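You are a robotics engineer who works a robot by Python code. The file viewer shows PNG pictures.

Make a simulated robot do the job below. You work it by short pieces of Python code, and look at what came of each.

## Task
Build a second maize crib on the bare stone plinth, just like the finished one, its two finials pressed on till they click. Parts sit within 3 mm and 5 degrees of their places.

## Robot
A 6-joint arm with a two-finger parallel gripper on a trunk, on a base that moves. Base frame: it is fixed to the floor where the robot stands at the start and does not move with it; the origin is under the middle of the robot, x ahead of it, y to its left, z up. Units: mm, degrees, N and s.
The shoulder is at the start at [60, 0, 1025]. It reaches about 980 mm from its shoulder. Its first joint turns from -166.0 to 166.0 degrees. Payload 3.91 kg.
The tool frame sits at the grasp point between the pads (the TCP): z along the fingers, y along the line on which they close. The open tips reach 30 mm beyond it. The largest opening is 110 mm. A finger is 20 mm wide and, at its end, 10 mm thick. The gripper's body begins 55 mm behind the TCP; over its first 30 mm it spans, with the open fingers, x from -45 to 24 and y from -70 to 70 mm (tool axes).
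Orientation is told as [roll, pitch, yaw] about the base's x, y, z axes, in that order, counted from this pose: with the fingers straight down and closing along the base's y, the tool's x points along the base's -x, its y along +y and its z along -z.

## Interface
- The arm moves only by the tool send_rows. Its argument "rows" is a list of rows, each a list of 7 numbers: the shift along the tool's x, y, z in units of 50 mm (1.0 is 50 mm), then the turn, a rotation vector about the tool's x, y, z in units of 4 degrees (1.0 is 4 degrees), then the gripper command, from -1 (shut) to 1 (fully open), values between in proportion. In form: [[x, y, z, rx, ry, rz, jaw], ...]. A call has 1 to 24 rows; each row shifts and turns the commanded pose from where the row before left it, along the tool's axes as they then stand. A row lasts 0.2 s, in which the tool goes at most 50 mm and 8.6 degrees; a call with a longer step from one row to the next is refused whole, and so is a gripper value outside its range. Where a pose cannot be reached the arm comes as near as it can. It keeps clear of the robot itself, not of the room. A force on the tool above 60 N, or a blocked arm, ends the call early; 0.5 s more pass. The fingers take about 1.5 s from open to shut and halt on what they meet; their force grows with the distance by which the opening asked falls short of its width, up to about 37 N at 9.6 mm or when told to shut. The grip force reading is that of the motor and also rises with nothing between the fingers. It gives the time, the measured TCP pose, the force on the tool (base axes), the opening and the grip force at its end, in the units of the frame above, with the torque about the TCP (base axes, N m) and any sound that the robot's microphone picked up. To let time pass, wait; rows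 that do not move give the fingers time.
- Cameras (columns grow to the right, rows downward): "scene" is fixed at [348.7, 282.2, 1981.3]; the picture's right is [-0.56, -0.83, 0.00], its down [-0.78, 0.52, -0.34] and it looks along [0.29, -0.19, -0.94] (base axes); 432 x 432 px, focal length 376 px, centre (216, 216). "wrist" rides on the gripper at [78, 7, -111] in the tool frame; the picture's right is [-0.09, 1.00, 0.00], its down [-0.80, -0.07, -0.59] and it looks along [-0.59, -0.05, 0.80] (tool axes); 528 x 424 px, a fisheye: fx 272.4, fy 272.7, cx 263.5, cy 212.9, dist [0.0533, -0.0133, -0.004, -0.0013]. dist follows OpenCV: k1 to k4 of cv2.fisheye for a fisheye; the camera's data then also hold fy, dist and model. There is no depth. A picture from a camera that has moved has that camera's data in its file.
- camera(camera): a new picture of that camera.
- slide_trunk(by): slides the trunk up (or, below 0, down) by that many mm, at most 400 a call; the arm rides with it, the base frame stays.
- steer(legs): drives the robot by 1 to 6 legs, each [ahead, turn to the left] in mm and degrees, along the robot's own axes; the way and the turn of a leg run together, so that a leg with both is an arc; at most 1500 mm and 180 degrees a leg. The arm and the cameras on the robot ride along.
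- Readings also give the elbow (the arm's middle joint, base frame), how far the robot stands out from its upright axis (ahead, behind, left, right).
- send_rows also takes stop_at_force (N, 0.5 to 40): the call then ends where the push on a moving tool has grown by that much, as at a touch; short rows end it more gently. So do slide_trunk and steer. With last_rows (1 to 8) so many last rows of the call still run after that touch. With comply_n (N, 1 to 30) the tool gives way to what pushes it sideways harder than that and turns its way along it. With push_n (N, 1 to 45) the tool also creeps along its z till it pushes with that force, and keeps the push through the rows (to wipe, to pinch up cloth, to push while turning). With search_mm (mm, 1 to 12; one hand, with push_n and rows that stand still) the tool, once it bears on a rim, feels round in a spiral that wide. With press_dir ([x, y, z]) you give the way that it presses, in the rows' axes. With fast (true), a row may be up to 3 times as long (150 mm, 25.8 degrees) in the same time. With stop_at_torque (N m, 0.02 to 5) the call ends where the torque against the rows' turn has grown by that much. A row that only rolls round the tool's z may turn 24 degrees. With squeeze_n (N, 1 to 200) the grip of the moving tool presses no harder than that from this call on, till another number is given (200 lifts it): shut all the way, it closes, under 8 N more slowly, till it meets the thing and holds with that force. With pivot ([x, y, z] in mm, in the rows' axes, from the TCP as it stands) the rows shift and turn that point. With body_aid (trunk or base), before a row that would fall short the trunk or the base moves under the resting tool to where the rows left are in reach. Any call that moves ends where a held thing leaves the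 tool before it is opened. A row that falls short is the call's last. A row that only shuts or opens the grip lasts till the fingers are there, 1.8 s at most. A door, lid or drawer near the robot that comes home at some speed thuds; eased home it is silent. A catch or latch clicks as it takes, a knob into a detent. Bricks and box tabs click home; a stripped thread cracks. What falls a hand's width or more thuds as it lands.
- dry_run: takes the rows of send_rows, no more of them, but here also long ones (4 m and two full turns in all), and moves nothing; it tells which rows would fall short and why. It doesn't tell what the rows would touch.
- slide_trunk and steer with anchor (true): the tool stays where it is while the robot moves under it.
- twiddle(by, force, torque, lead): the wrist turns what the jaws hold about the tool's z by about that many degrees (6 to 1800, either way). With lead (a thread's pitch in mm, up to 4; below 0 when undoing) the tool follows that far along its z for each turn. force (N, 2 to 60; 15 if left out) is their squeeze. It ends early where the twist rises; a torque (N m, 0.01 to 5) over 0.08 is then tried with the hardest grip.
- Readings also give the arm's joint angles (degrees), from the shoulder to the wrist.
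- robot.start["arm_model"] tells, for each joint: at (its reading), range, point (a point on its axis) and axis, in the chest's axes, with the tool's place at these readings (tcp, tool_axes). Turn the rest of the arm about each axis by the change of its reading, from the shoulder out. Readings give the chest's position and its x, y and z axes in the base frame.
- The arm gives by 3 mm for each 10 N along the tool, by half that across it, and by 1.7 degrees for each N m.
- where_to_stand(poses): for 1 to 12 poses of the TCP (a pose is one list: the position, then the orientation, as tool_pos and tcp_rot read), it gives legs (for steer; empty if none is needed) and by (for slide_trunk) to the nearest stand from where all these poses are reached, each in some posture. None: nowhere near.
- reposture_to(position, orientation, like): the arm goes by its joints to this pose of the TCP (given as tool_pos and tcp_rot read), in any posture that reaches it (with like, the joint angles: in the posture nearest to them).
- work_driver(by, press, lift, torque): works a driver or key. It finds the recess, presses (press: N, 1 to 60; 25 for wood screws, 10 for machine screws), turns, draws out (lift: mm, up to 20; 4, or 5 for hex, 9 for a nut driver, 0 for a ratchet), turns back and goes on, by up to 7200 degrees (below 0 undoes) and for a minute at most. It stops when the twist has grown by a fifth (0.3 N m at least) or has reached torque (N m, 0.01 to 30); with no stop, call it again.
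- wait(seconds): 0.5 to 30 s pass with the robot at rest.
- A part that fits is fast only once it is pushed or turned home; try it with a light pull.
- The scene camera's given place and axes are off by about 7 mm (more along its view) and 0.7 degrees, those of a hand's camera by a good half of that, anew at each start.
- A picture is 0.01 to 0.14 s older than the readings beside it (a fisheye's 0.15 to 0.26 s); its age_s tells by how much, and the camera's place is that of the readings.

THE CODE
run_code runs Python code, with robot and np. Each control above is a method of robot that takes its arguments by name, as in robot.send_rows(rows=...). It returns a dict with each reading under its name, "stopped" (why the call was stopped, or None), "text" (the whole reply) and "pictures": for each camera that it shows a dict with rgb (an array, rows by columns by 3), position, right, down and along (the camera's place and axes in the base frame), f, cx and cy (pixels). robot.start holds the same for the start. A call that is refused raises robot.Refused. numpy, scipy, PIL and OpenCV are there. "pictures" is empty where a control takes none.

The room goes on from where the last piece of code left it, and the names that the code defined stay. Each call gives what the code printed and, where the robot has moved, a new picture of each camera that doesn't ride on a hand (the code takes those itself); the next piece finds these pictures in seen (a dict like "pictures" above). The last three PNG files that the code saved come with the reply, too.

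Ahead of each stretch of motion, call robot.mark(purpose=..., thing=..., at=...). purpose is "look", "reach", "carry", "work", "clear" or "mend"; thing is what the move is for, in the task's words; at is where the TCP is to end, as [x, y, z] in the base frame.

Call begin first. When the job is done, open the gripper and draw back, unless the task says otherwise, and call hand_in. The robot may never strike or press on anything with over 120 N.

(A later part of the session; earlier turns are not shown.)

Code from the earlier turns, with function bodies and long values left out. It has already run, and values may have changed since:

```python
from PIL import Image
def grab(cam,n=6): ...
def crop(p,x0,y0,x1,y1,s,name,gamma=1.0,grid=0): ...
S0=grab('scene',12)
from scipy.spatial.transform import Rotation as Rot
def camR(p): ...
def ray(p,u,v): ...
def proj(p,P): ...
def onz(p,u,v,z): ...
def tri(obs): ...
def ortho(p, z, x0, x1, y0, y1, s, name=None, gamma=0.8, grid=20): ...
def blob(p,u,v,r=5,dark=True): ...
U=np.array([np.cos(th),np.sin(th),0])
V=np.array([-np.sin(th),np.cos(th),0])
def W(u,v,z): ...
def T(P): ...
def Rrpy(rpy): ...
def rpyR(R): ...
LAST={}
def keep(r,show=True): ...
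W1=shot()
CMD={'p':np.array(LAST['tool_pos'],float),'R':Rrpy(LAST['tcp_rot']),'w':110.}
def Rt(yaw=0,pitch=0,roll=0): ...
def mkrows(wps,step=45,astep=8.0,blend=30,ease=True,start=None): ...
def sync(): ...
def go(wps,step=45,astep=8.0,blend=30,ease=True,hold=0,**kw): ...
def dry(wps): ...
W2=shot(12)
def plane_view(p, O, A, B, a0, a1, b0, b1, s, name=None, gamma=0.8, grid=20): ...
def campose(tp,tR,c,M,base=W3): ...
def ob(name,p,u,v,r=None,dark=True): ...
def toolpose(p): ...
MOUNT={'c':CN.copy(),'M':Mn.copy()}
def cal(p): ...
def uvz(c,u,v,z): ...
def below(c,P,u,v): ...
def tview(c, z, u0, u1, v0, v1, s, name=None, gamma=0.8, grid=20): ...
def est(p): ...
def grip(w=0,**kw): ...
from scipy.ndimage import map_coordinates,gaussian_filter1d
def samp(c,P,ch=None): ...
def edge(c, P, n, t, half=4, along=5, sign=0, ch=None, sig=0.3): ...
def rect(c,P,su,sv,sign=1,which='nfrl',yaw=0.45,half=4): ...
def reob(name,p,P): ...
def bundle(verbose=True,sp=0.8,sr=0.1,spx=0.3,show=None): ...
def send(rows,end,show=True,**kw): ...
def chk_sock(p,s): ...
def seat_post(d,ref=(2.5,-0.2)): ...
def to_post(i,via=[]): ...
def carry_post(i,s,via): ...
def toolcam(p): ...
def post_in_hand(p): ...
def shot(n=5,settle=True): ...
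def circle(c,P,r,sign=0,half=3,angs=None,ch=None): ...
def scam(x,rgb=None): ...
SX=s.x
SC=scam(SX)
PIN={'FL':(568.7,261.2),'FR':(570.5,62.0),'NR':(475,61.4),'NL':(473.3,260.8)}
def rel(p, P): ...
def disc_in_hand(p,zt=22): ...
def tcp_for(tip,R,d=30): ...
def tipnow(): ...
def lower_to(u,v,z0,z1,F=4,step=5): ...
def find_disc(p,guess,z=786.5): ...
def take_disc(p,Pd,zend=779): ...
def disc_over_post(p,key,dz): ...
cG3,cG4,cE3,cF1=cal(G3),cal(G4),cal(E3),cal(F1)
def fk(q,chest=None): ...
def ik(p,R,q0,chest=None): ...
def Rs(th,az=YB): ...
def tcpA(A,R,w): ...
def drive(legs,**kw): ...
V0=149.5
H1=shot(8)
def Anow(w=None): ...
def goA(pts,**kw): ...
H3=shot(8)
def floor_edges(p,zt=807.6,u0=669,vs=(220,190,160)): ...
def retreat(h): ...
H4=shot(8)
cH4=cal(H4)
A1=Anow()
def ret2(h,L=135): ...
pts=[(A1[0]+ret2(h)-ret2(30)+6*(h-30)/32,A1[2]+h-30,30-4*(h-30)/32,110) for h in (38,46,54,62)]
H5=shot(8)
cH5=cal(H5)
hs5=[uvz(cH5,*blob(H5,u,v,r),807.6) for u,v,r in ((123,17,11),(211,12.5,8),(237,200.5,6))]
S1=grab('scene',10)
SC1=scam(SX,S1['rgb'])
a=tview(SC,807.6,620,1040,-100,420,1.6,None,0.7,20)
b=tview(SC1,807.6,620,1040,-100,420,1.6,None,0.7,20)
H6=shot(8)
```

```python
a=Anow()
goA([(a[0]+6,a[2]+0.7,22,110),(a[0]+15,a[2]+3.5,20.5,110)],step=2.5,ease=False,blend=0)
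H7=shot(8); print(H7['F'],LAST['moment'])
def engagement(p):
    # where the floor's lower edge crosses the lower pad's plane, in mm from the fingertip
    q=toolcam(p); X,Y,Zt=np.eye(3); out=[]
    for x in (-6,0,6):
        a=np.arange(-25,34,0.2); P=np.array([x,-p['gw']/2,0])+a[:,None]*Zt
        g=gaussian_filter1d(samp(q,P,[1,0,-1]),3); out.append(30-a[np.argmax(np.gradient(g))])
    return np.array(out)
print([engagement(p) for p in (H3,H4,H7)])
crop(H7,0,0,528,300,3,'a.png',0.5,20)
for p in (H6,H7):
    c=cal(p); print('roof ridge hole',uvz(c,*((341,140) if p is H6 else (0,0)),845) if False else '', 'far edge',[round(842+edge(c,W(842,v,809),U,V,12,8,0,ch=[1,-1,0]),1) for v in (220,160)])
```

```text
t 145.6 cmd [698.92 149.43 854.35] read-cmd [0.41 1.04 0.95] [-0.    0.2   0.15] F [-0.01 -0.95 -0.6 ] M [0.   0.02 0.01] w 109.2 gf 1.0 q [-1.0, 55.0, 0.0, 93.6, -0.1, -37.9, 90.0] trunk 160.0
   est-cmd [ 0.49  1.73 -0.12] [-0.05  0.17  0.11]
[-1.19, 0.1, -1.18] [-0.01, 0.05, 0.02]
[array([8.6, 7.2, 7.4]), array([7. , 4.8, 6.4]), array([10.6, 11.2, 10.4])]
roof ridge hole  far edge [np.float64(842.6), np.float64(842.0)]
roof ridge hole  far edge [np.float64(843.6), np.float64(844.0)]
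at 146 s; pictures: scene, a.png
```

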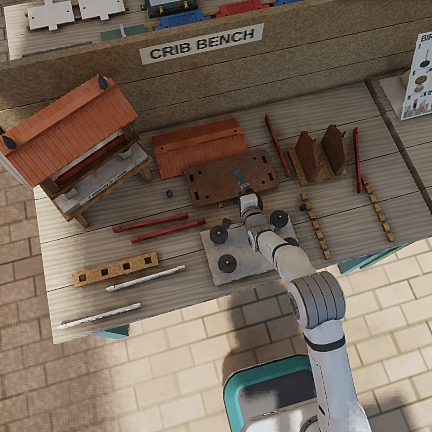

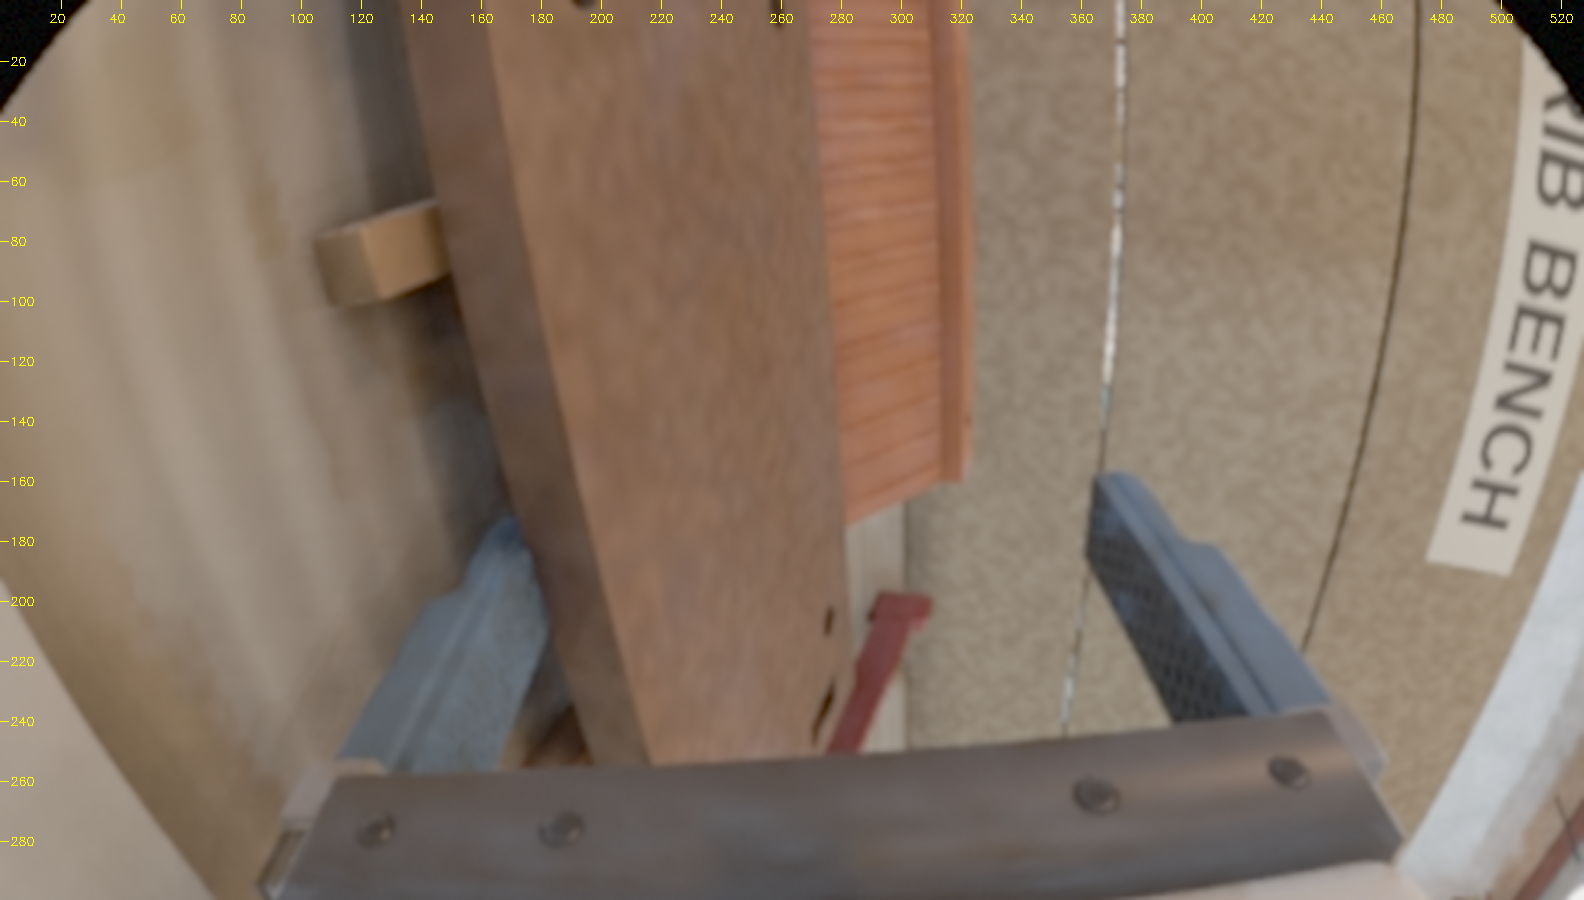

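```python
S2=grab('scene',10); SC2=scam(SX,S2['rgb'])
for S_ in (S0,S1,S2):
    c=scam(SX,S_['rgb']); print([uvz(c,*blob(S_,*uv,3),848).round(1) for uv in ((234.6,130.3),(161.6,148))])
a=tview(SC1,807.6,620,1040,-100,420,1.6,None,0.7,20);b=tview(SC2,807.6,620,1040,-100,420,1.6,None,0.7,20)
Image.fromarray(np.hstack([a,b])).save('a.png')
a=tview(cal(H6),808,760,900,20,260,4,None,0.6,10);b=tview(cal(H7),808,760,900,20,260,4,None,0.6,10)
Image.fromarray(np.vstack([a,b])).save('b.png')
```

```text
[array([925. , 101.9, 848. ]), array([922. , 364.7, 848. ])]
[array([925.9, 102.2, 848. ]), array([922. , 364.7, 848. ])]
[array([925.9, 102.2, 848. ]), array([922.1, 364.8, 848. ])]
at 146 s; pictures: a.png, b.png
```

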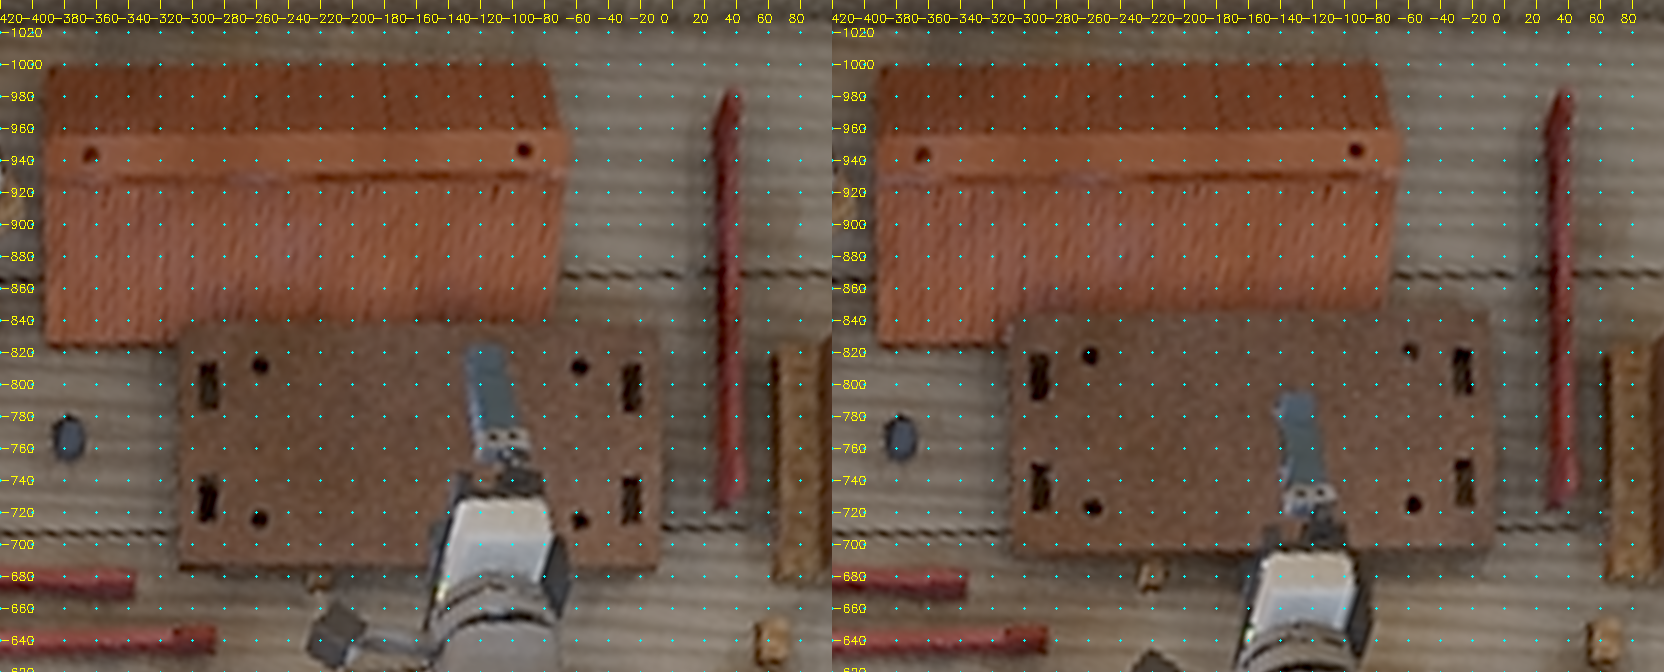

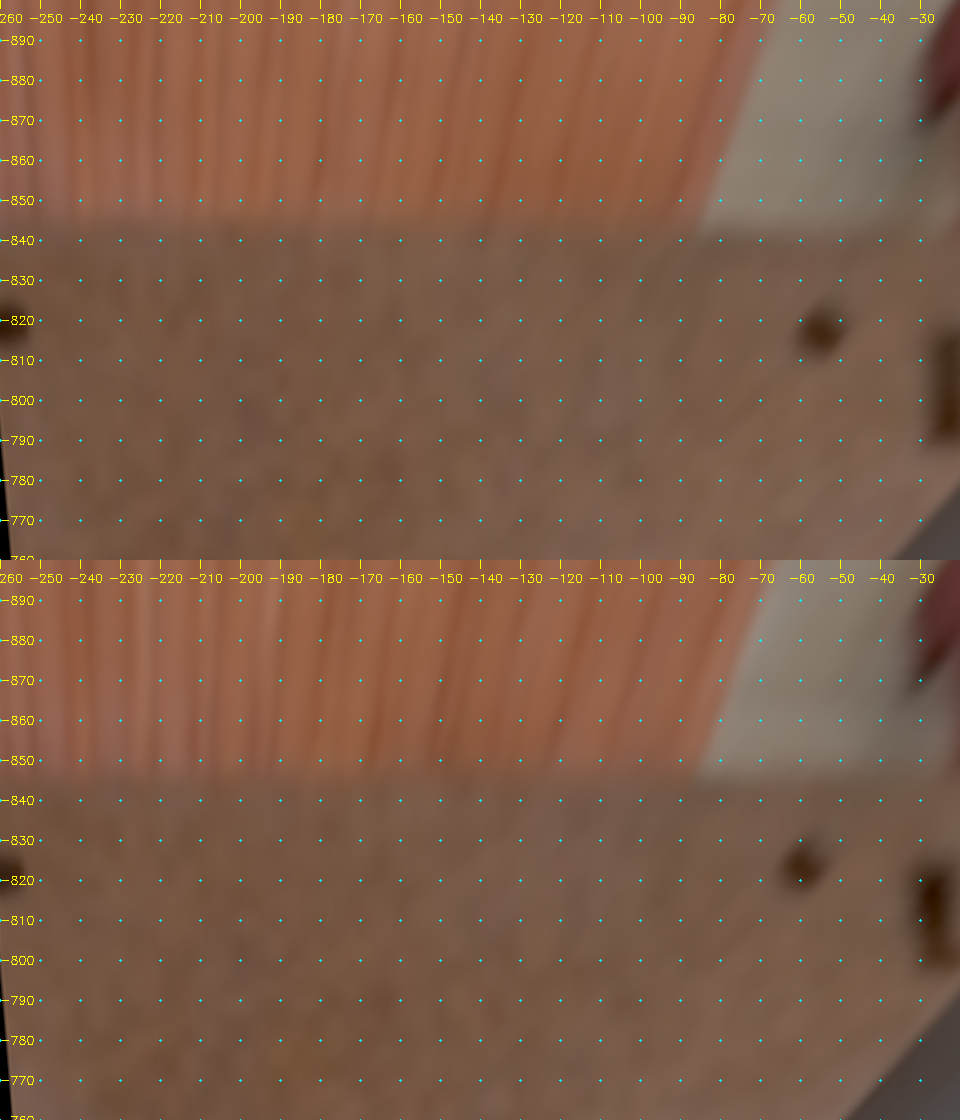

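```python
a=Anow(); print(a)
goA([(a[0]+4,a[2]+10,16,110),(a[0]+9,a[2]+19,12,110),(a[0]+21,a[2]+18,12,110)],step=5,astep=2,ease=False,blend=0)
H8=shot(8); print(H8['F'],LAST['moment'],engagement(H8))
S_=grab('scene',10); c=scam(SX,S_['rgb']); print([uvz(c,*blob(S_,*uv,3),848).round(1) for uv in ((234.6,130.3),(161.6,148))])
crop(H8,0,0,528,300,3,'a.png',0.5,20)
```

```text
[707.76 149.5  792.33]
t 147.9 cmd [710.85 149.36 870.37] read-cmd [ 0.29  2.95 -0.97] [-0.2  -0.    0.05] F [-0.63  0.32 -2.4 ] M [0.01 0.01 0.01] w 109.7 gf 2.0 q [-1.0, 56.9, 0.0, 92.4, -0.2, -47.3, 90.0] trunk 160.0
   est-cmd [ 0.01  2.21 -0.94] [-0.15 -0.04  0.08]
[-0.78, 0.93, -2.26] [0.03, 0.04, 0.01] [24.  25.  24.8]
[array([925.6, 102.1, 848. ]), array([921.9, 364.8, 848. ])]
at 148 s; pictures: scene, a.png
```

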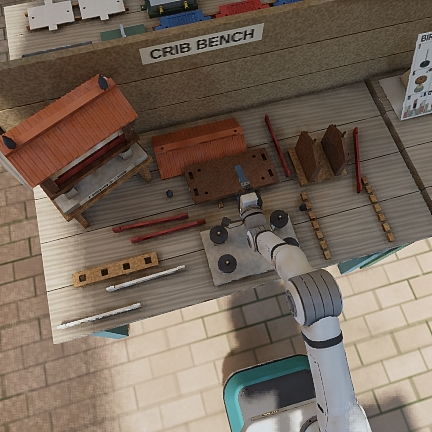

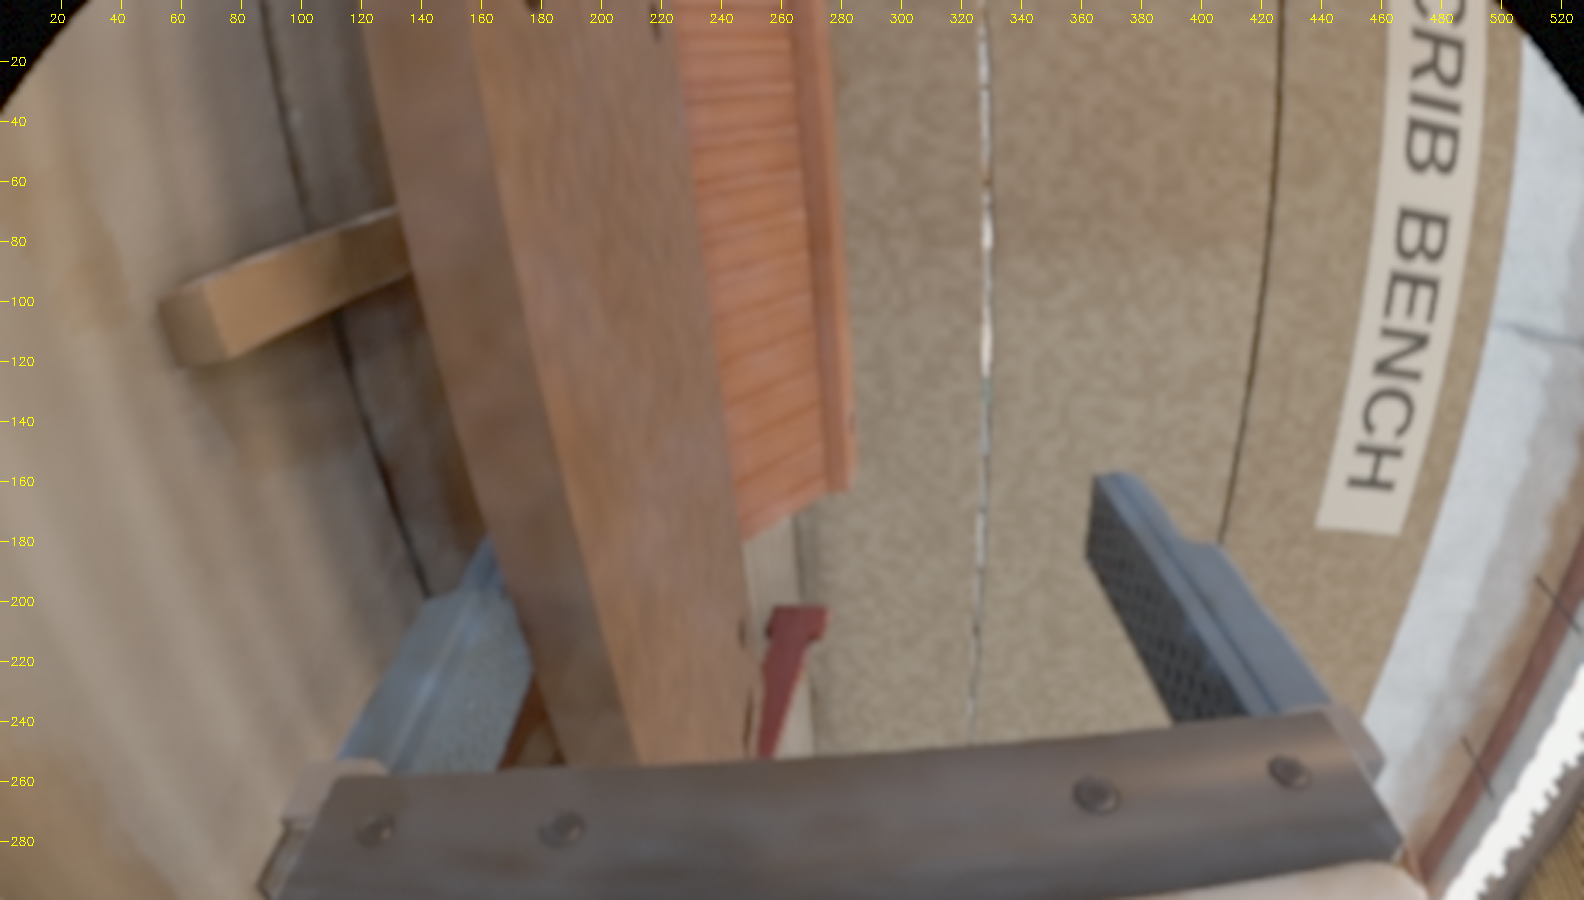

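```python
a=Anow(); print(a)
goA([(a[0]+14,a[2]-1.5,11.5,110),(a[0]+17,a[2]+6,15,84),(a[0]+20,a[2]+14,20,30)],step=5,astep=1.0,ease=False,blend=3)
H9=shot(6); print(H9['F'],LAST['moment'],engagement(H9))
crop(H9,0,0,528,300,3,'a.png',0.5,20)
```

```text
[728.76 149.5  810.33]
t 151.1 cmd [725.7  149.32 848.69] read-cmd [-0.9   2.38 -1.29] [-0.3  -0.4   0.35] F [-2.06 -0.14 -2.2 ] M [-0.04 -0.02  0.  ] w 30.1 gf 1.2 q [-1.0, 58.4, 0.0, 87.4, -0.2, -36.2, 89.9] trunk 160.0
   est-cmd [-0.82  2.19 -0.86] [-0.17 -0.35  0.29]
[-1.4, 0.14, -1.81] [0.02, 0.0, -0.03] [51.  41.2 38.2]
at 152 s; pictures: scene, a.png
```

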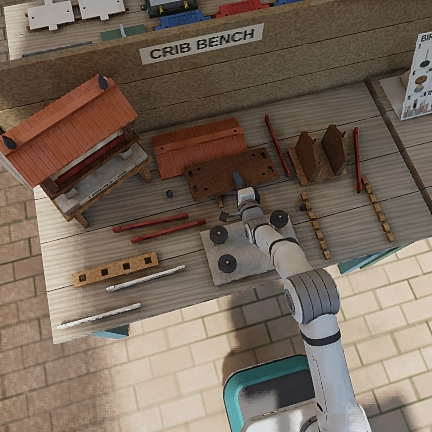

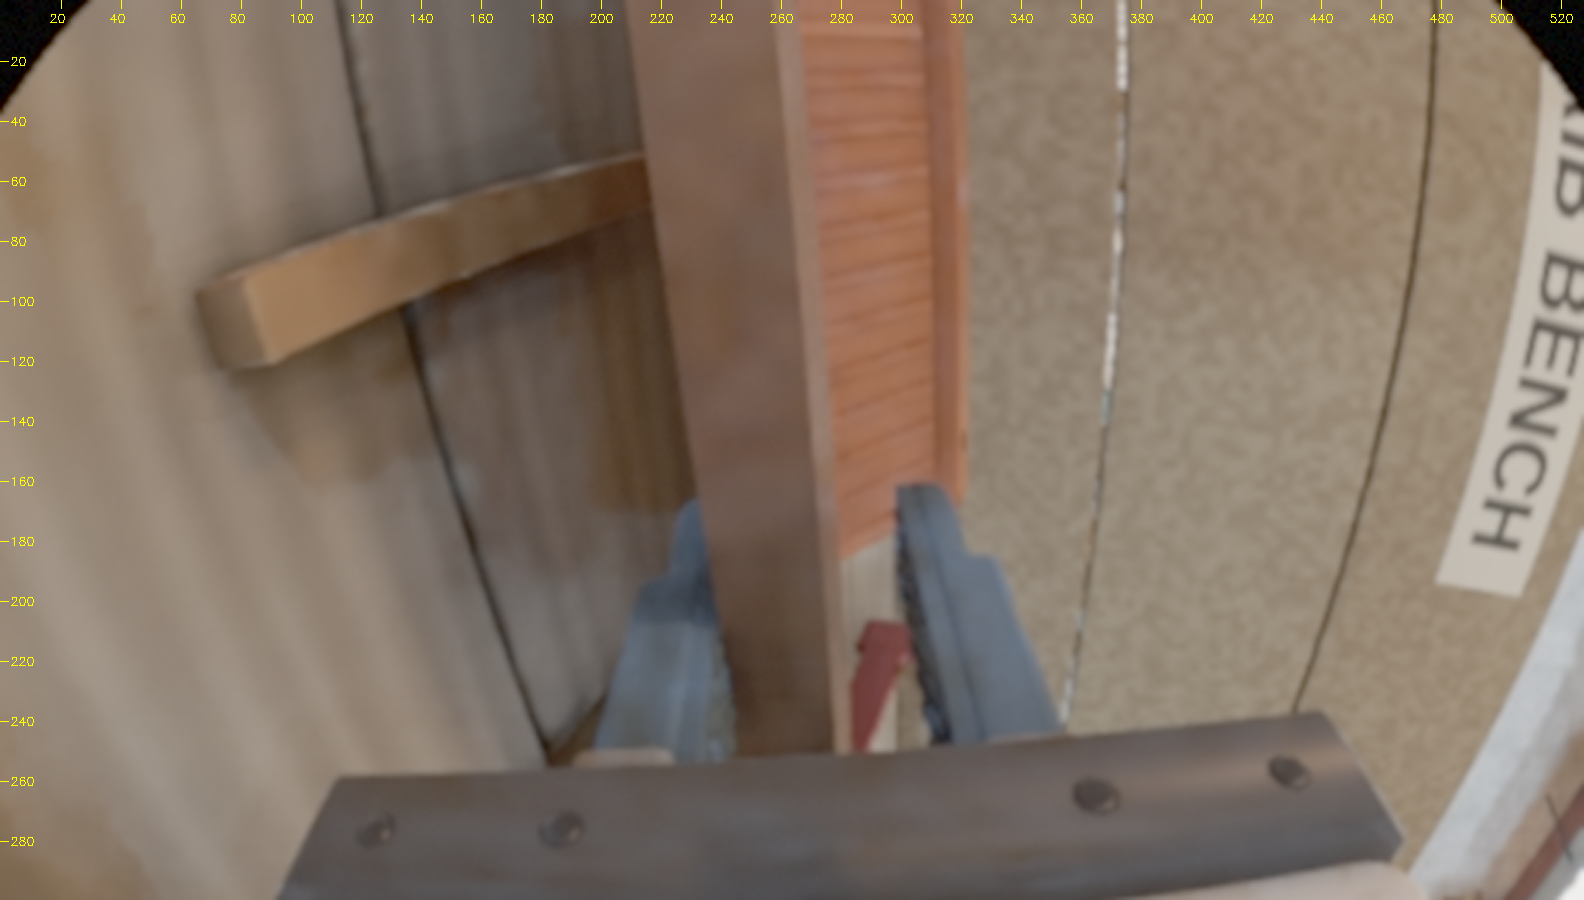

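```python
robot.mark(purpose='carry',thing='crib floor',at=list(W(456,153,876)))
grip(0)
assert 10<LAST['gripper_width']<18
c=T(CMD['p'])
wp=[(W(c[0]-10,c[1],c[2]+30),Rs(12),None),(W(640,c[1],925),Rs(0),None),(W(470,151,925),Rs(0),None),(W(458,151,908),Rs(0),None)]
rows,end=mkrows(wp,step=28,astep=4,blend=20); print(robot.dry_run(rows=rows)['text'],len(rows))
send(rows,end)
H10=shot(8); print(H10['F'],LAST['moment'])
crop(H10,0,0,528,300,3,'a.png',0.6,20)
S3=grab('scene',16); crop(S3,180,180,320,300,9,'b.png',0.7,10)
```

```text
t 152.5 cmd [725.7  149.32 848.69] read-cmd [ 0.91  2.97 -1.79] [-0.2  -0.1   0.25] F [-1.71 -0.56 -0.1 ] M [0.02 0.12 0.14] w 16.0 gf 36.7 q [-1.0, 58.5, 0.0, 87.3, -0.2, -36.0, 90.0] trunk 160.0
    ['mean force: [-1.6, 0.03, -1.04]']
every row is in reach 14
t 155.7 cmd [458. 151. 908.] read-cmd [ 0.91  1.58 -2.4 ] [ 0.1   0.5  -0.15] F [ 0.8   0.78 -4.7 ] M [-0.05  0.27  0.  ] w 16.0 gf 36.9 q [-1.9, 45.2, 0.0, 139.1, 1.2, -93.8, 90.1] trunk 160.0
   est-cmd [ 0.92  1.08 -1.59] [ 0.13 -0.1  -0.17]
[0.11, 0.33, -4.58] [0.06, 0.27, -0.01]
at 156 s; pictures: scene, a.png, b.png
```

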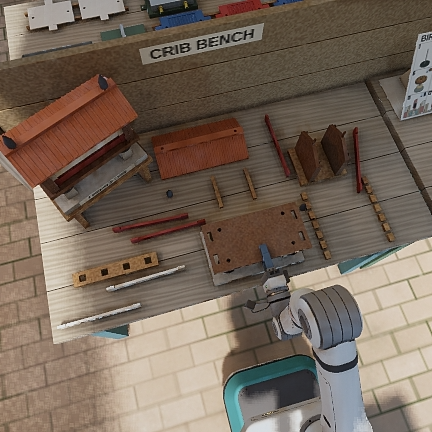

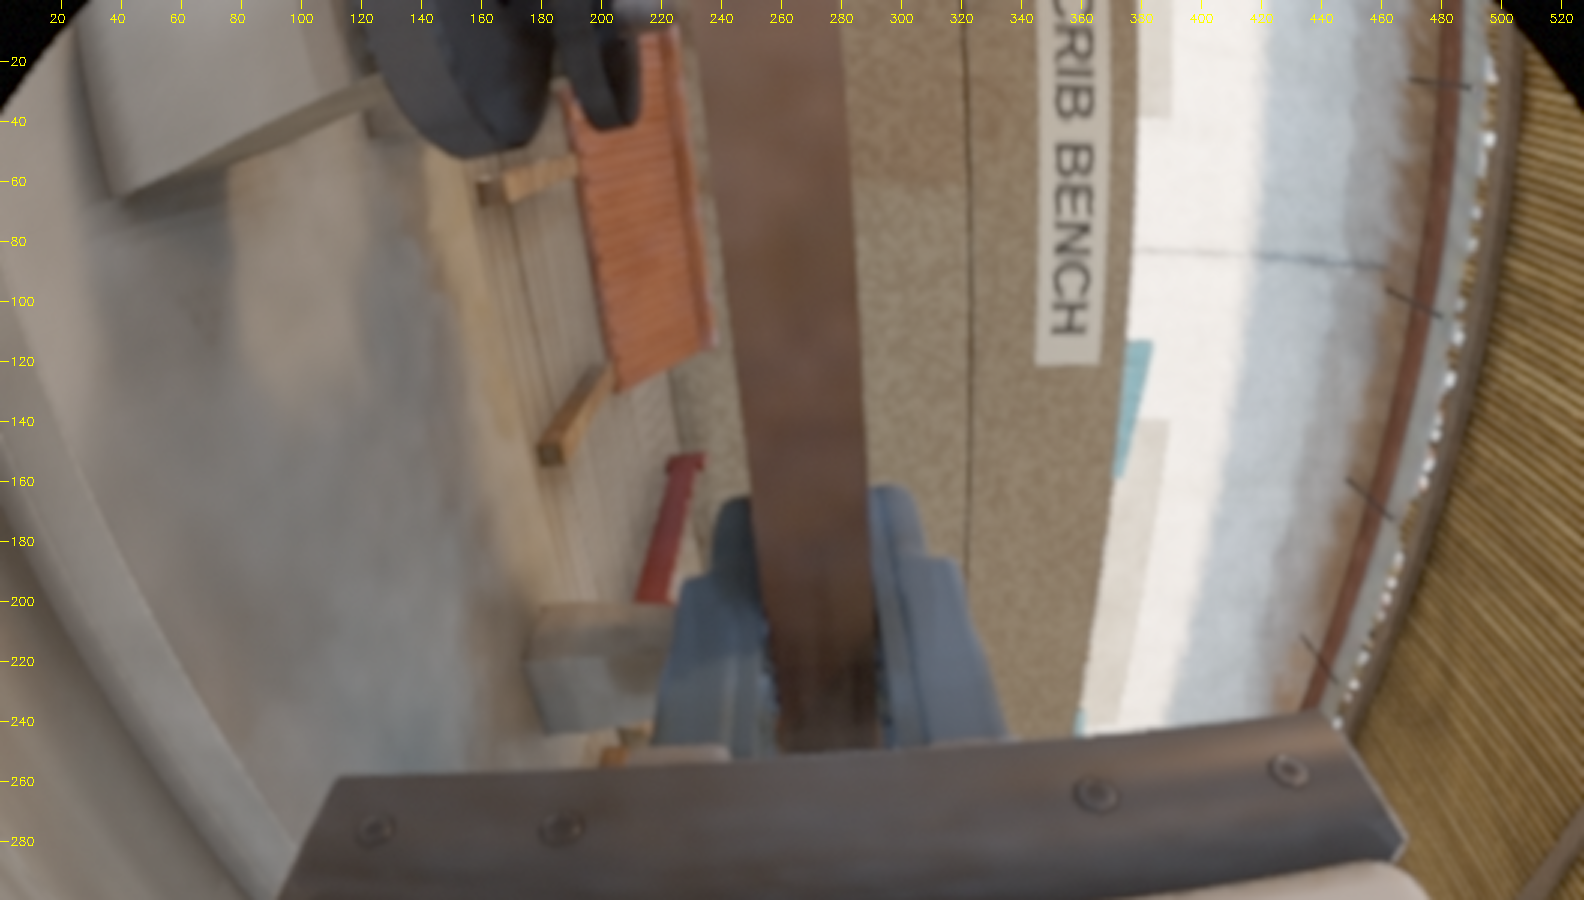

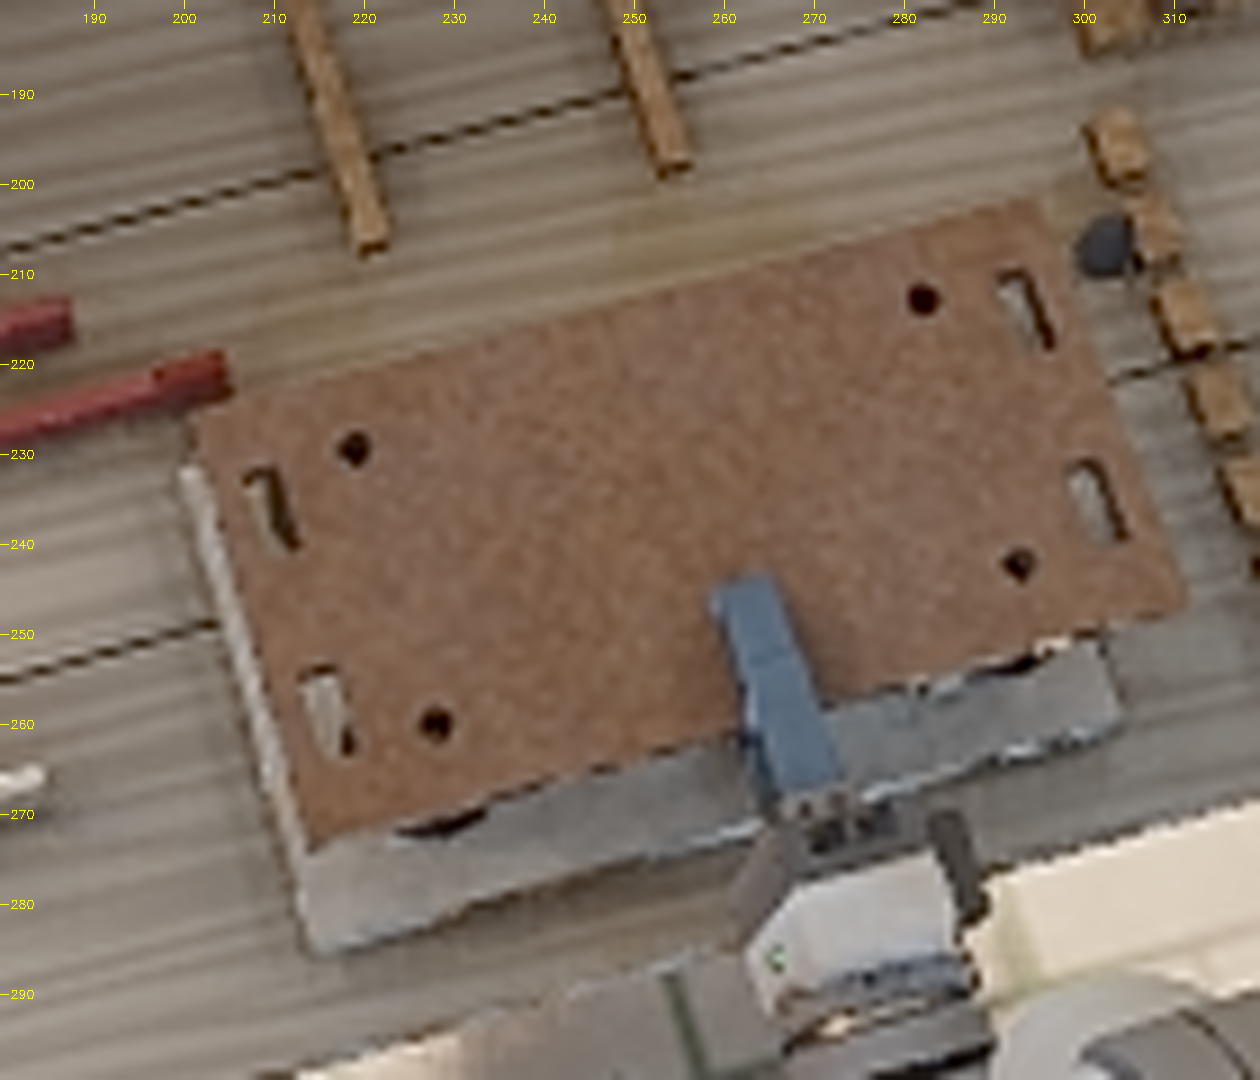

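```python
SOCKS=np.array([uvz(SC,*blob(S0,*uv,6),800.5) for uv in ((275.5,224),(285.4,251),(217.6,239.6),(225.9,267.9))]); print('sockets FR NR FL NL\n',SOCKS)
def floor_holes(S_,zt,guess):
    c=scam(SX,S_['rgb']); out=[]
    for g in guess:
        uv=proj(c,W(g[0],g[1],zt)); uv=blob(S_,*uv,4); uv=blob(S_,*uv,3); out.append(uvz(c,*uv,zt))
    return np.array(out)
def rigid(A,B):
    a,b=A[:,:2]-A[:,:2].mean(0),B[:,:2]-B[:,:2].mean(0)
    ang=np.degrees(np.arctan2((a[:,0]*b[:,1]-a[:,1]*b[:,0]).sum(),(a*b).sum()))
    return B[:,:2].mean(0)-A[:,:2].mean(0),ang,np.sqrt((b**2).sum()/(a**2).sum())
zt=cal(H10)['tp'][2]+8
FH=floor_holes(S3,zt,[uvz(SC,*uv,zt) for uv in ((282,212.8),(292.8,242.3),(219,229.4),(228,260))]); print(FH,rigid(FH,SOCKS))
def floor_edge_in_hand(p):
    q=toolcam(p); X,Y,Zt=np.eye(3); out=[]
    for x in (75,60,45,30):
        P=np.array([x,0,-10.]); lo=-8+edge(q,P-8*Y,Y,X,3,3,0,[1,-0.5,-0.5]); hi=8+edge(q,P+8*Y,Y,X,3,3,0,[1,-0.7,-0.3])
        k=16/(hi-lo); cam=MOUNT['c']; Q=cam+(np.array([x,(lo+hi)/2,-10])-cam)*k; out.append(Q)
    return np.array(out)
print(floor_edge_in_hand(H10))
print('pins from last scene', seen['scene']['rgb'].shape)
```

```text
sockets FR NR FL NL
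 [[569.99  60.65 800.5 ]
 [473.78  59.03 800.5 ]
 [568.31 261.01 800.5 ]
 [471.14 260.46 800.5 ]]
[[567.43  60.02 914.41]
 [471.44  59.21 914.41]
 [566.64 259.46 914.41]
 [469.79 259.29 914.41]] (array([1.98, 0.79]), np.float64(0.283757022276581), np.float64(1.0051762609443171))
[[ 75.17  -1.3  -15.01]
 [ 61.92  -0.64 -20.6 ]
 [ 44.24   0.1   -7.7 ]
 [ 31.07  -0.19 -12.24]]
pins from last scene (432, 432, 3)
at 156 s; pictures: none, as the robot has not moved
```

```python
for S_ in (S1,S2):
    c=scam(SX,S_['rgb'])
    for k in ('FL','NL','FR'):
        P0=W(*PIN[k],867)
        P,r_=circle(c,P0,28.7,1,5,None if k!='FR' else np.arange(-120,40,12))
        uv=proj(c,W(*PIN[k],878)); b=blob(S_,*uv,4,False)
        print(k,'disc',T(P),round(r_,1),'pin',uvz(c,*b,878))
crop(S2,200,200,300,285,10,'a.png',0.7,10)
# floor edge lines by the wrist camera
q=toolcam(H10)
plane_view(q,np.array([0,0,-12.]),np.array([0,1.,0]),np.array([1.,0,0]),-25,25,-20,95,8,'b.png',0.6,10)
cc=cal(H10)
print('NL post base corner',uvz(cc,38,66,801))
```

```text
FL disc [565.95 260.85 867.  ] 29.5 pin [568.74 259.98 878.  ]
NL disc [471.28 260.3  867.  ] 29.1 pin [473.78 260.21 878.  ]
FR disc [569.17  61.16 867.  ] 28.1 pin [566.85  71.02 878.  ]
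FL disc [565.76 260.87 867.  ] 29.5 pin [568.67 259.94 878.  ]
NL disc [471.26 260.29 867.  ] 29.1 pin [473.77 260.24 878.  ]
FR disc [570.21  60.3  867.  ] 27.2 pin [570.68  60.53 878.  ]
NL post base corner [461.97 242.81 801.  ]
at 156 s; pictures: a.png, b.png
```

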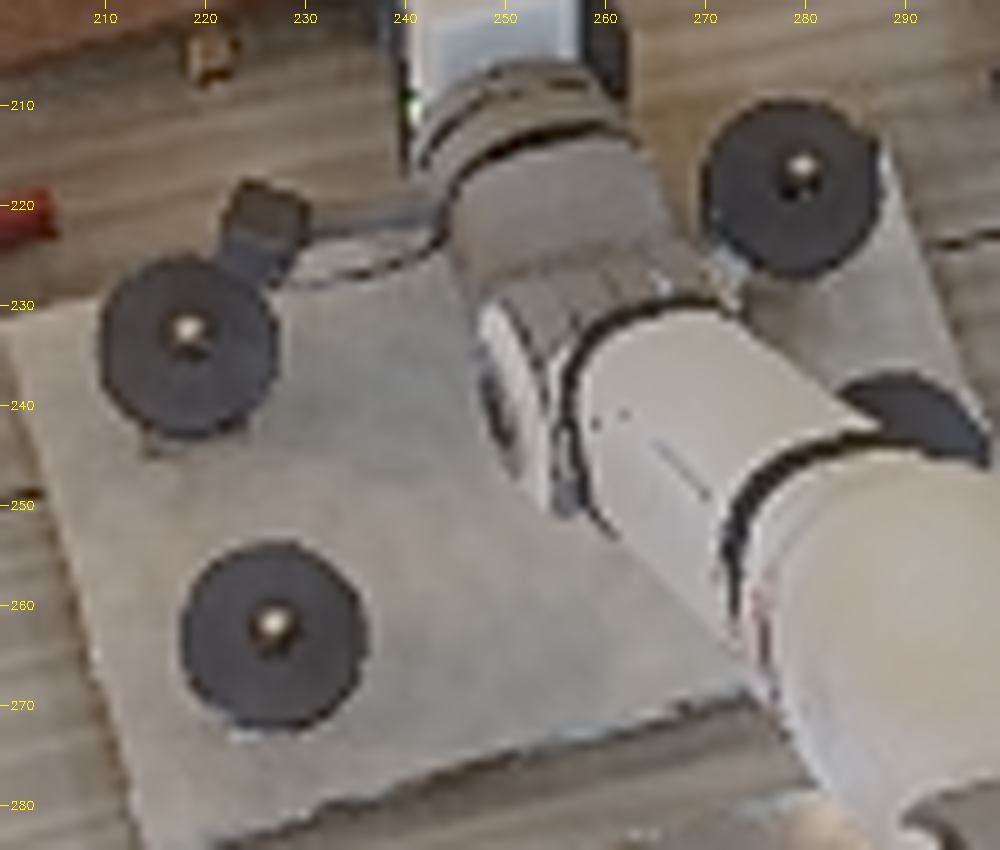

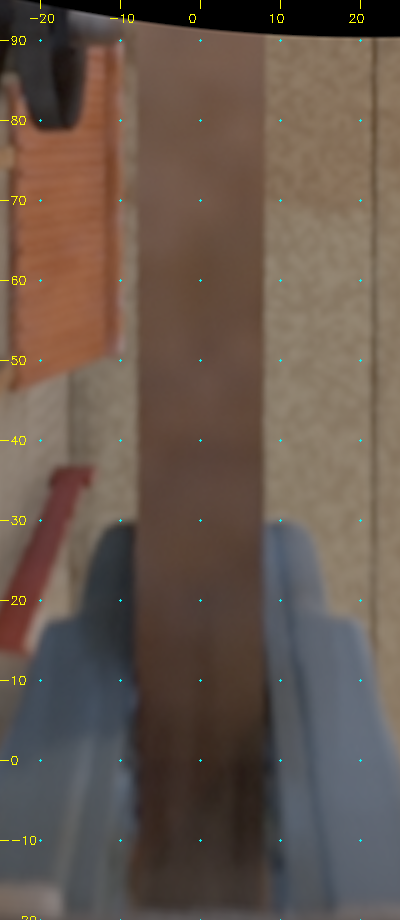

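```python
def shift_about(center,d,ang):
    Rz=Rot.from_rotvec([0,0,np.radians(ang)]).as_matrix(); c=np.array(center,float)
    return c+Rz@(CMD['p']-c)+W(d[0],d[1],0),Rz@CMD['R']
p,R=shift_about(W(519,160,0),(2.2,0.85),0.28); p[2]=896
go([(p,R,None)],step=10,show=False)
p=p.copy();p[2]=871
go([(p,R,None)],step=3,ease=False,stop_at_force=6)
H11=shot(6); print(H11['F'],T(LAST['moment']))
crop(H11,0,0,528,300,3,'a.png',0.6,20)
S4=grab('scene',10); crop(S4,180,180,320,300,9,'b.png',0.7,10)
```

```text
t 160.0 cmd [460.24 151.55 876.5 ] read-cmd [0.57 1.96 0.  ] [ 0.   -0.1   0.07] F [ 0.16 -0.16 -1.1 ] M [ 0.09  0.27 -0.12] w 16.0 gf 37.2 q [-1.7, 50.7, 0.0, 136.7, 0.4, -97.6, 90.1] trunk 160.0
    ["stopped in row 9: the force on the tool changed by as much as was asked; the commanded pose now lies on the row's line, as far along as the tool got"]
   est-cmd [0.36 1.8  0.63] [ 0.02 -0.05  0.03]
[-0.03, 0.22, -1.96] [ 0.03  0.29 -0.08]
at 161 s; pictures: scene, a.png, b.png
```

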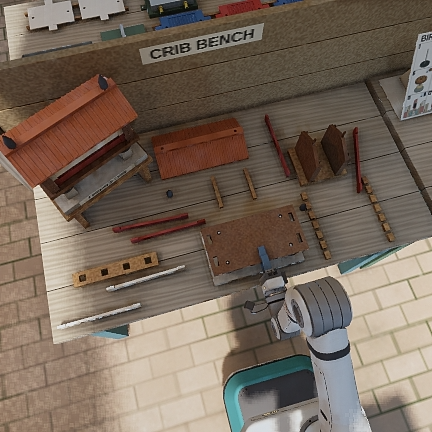

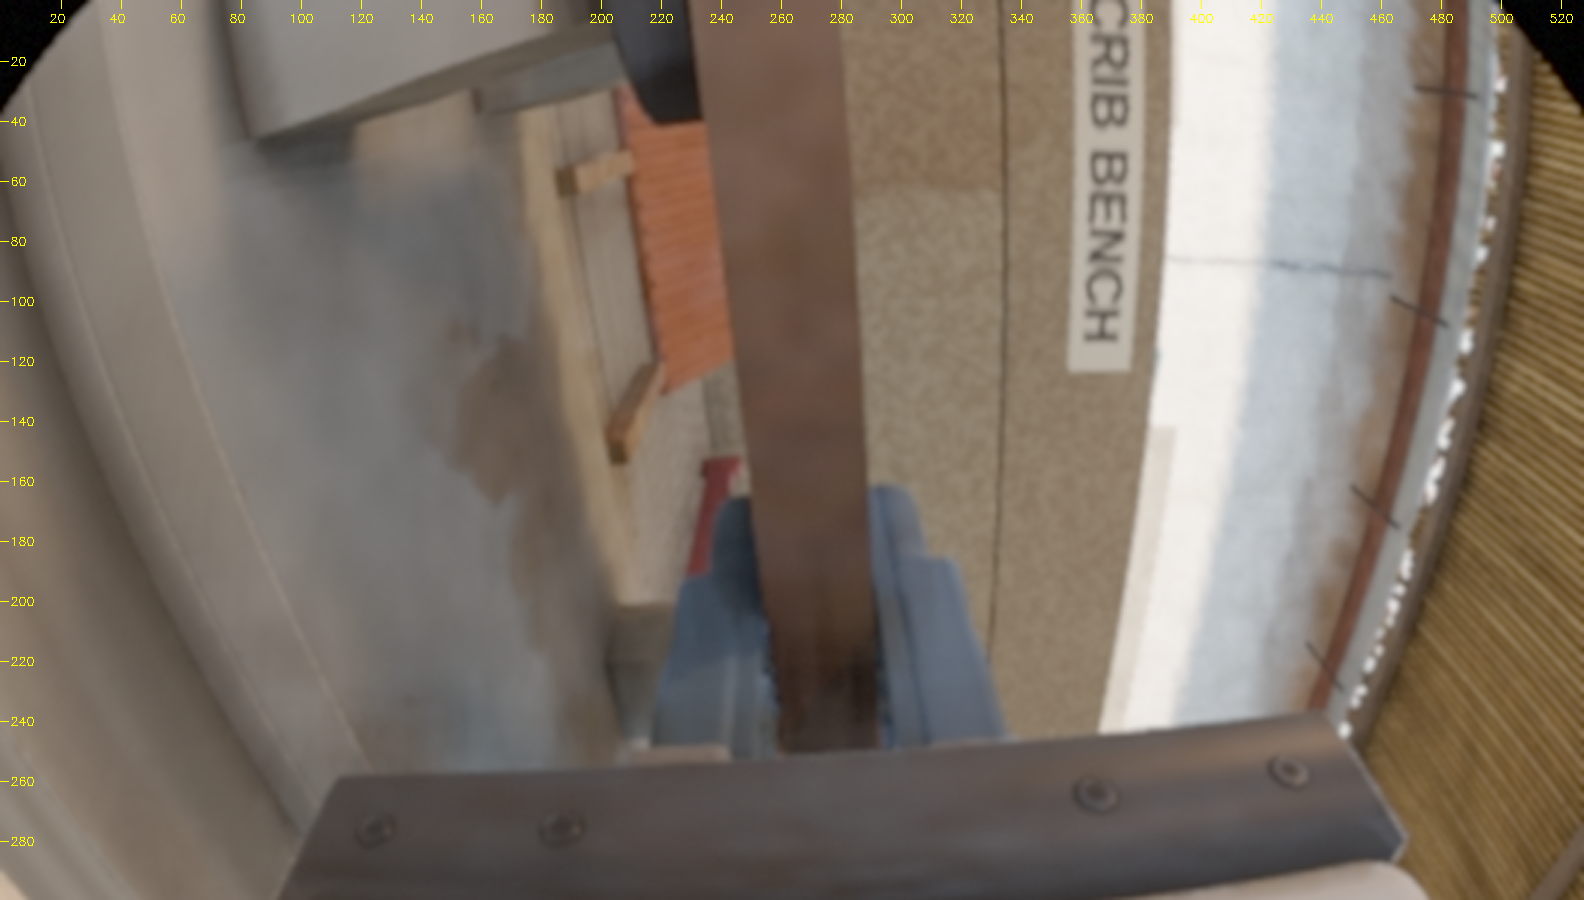

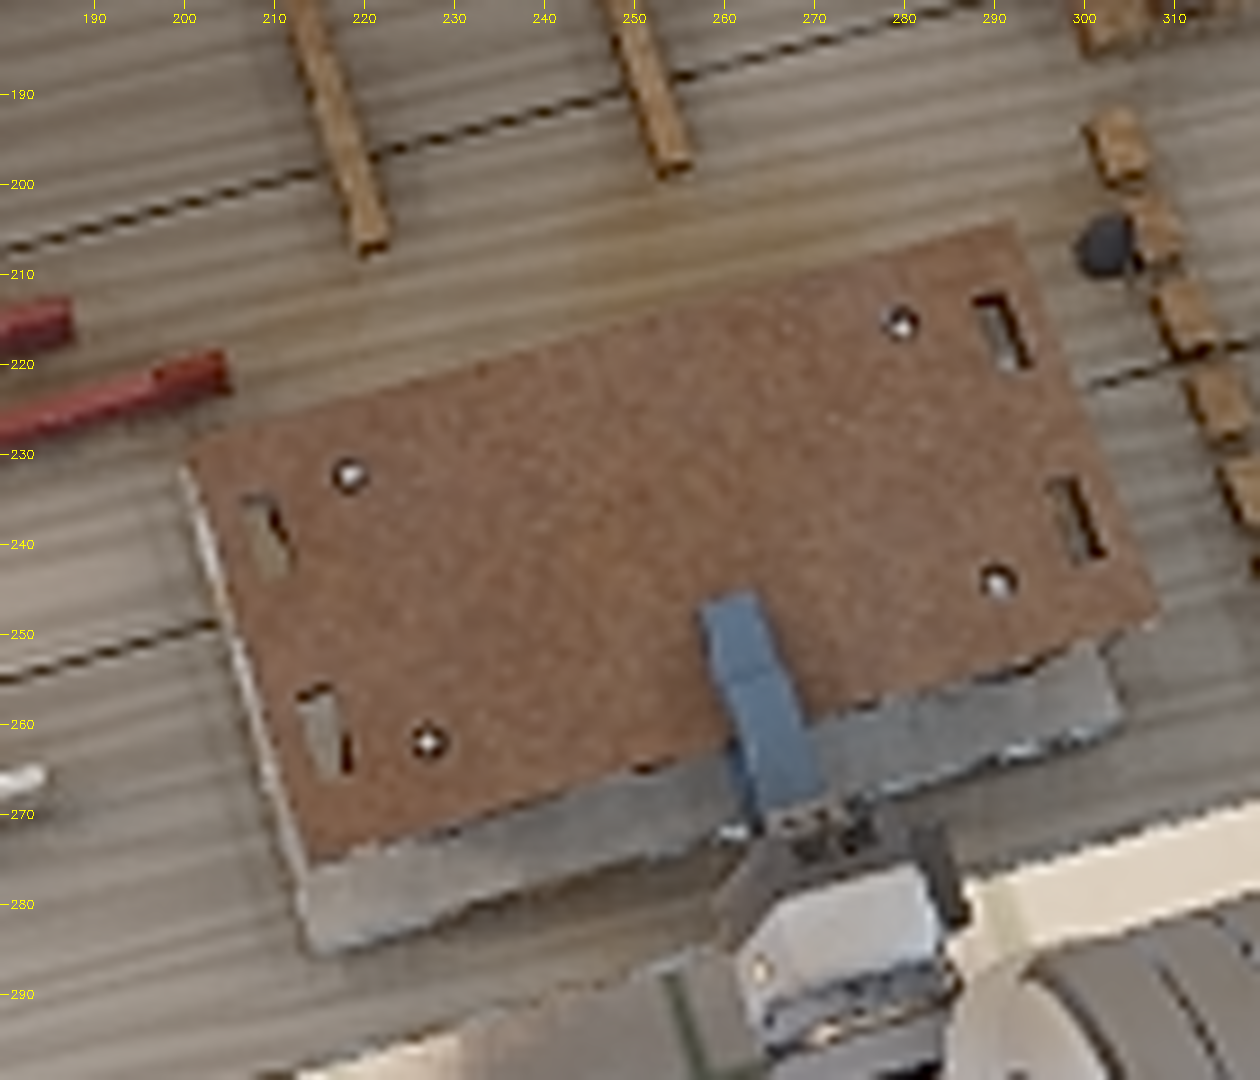

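```python
c=T(CMD['p'])
robot.mark(purpose='clear',thing='crib floor',at=list(W(335,146,1040)))
grip(34)
wp=[(W(406,c[1]-0.7,c[2]+1),None,None),(W(402,149,925),Rs(14),None),(W(375,147,975),Rs(48),54),(W(340,146.5,1040),Rs(90),None)]
rows,end=mkrows(wp,step=35,blend=8); print(robot.dry_run(rows=rows)['text'],len(rows))
send(rows,end)
robot.mark(purpose='reach',thing='first gable',at=list(W(762,-106,915)))
Rk=CMD['R'].copy()
J0=drive([[245,0]])
crop(J0,0,0,528,300,3,'a.png',0.7,20)
```

```text
t 161.1 cmd [460.24 151.55 876.5 ] read-cmd [-0.56  2.54  0.7 ] [-0.    0.    0.07] F [-0.19  0.57 -0.1 ] M [ 0.01  0.01 -0.01] w 34.0 gf 0.1 q [-1.7, 50.8, 0.0, 136.8, 0.5, -97.7, 90.1] trunk 160.0
    ['mean force: [0.21, 0.14, -0.61]']
would fall short: row 3, 4, 5, 6, 7, 8, 9, 10, 11, 12, 13, 14, 15 (row 3: joint 3 at its end (1 is at the shoulder); short by 9.0 mm and 2.0 degrees; another posture of the arm reaches the last pose; with body_aid the robot looks for a place from which the rows are in reach) 15
t 162.2 cmd [ 340.   146.5 1040. ] read-cmd [  67.27    5.81 -148.7 ] [  0.94 -86.29   0.28] F [0.57 0.5  0.1 ] M [-0.04  0.04  0.  ] w 34.0 gf 0.1 q [-1.5, 46.2, 0.0, 146.6, 0.3, -99.2, 90.1] trunk 160.0
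    ['out of reach, approached as far as the arm can: row 3 (row 3: joint 3 at its end (1 is at the shoulder); short by 9.0 mm and 3.0 degrees)']
t 169.6 uvz [504.47 150.87 891.9 ] rot [85.1, 0.2, -106.8] F [0.8, -1.0, -2.0] M [-0.01, 0.04, 0.01] w 34.1 gf 0.7 stop stopped in leg 1: the force on the tool passed its limit at 62 N (the readings are from after the stop); the commanded pose is now the measured one
['robot x, y, heading: [31.7, 141.1, -18.3]', 'chest position: [32.2, 140.6, 1043.2]', 'chest axes: [[0.9483, -0.3173, -0.0004], [0.3173, 0.9483, 0.0], [0.0004, -0.0001, 1.0]]', 'stopped in leg 1: the force on the tool passed its limit at 62 N (the readings are from after the stop); the commanded pose is now the measured one']
   est-cmd [ 164.6     3.93 -148.32] [  1.41 -85.07   0.51]
shoulder [  47.17  143.15 1043.38] tool [504.6  150.43 891.68]
at 170 s; hardest force stop 62 N; pictures: scene, a.png
```

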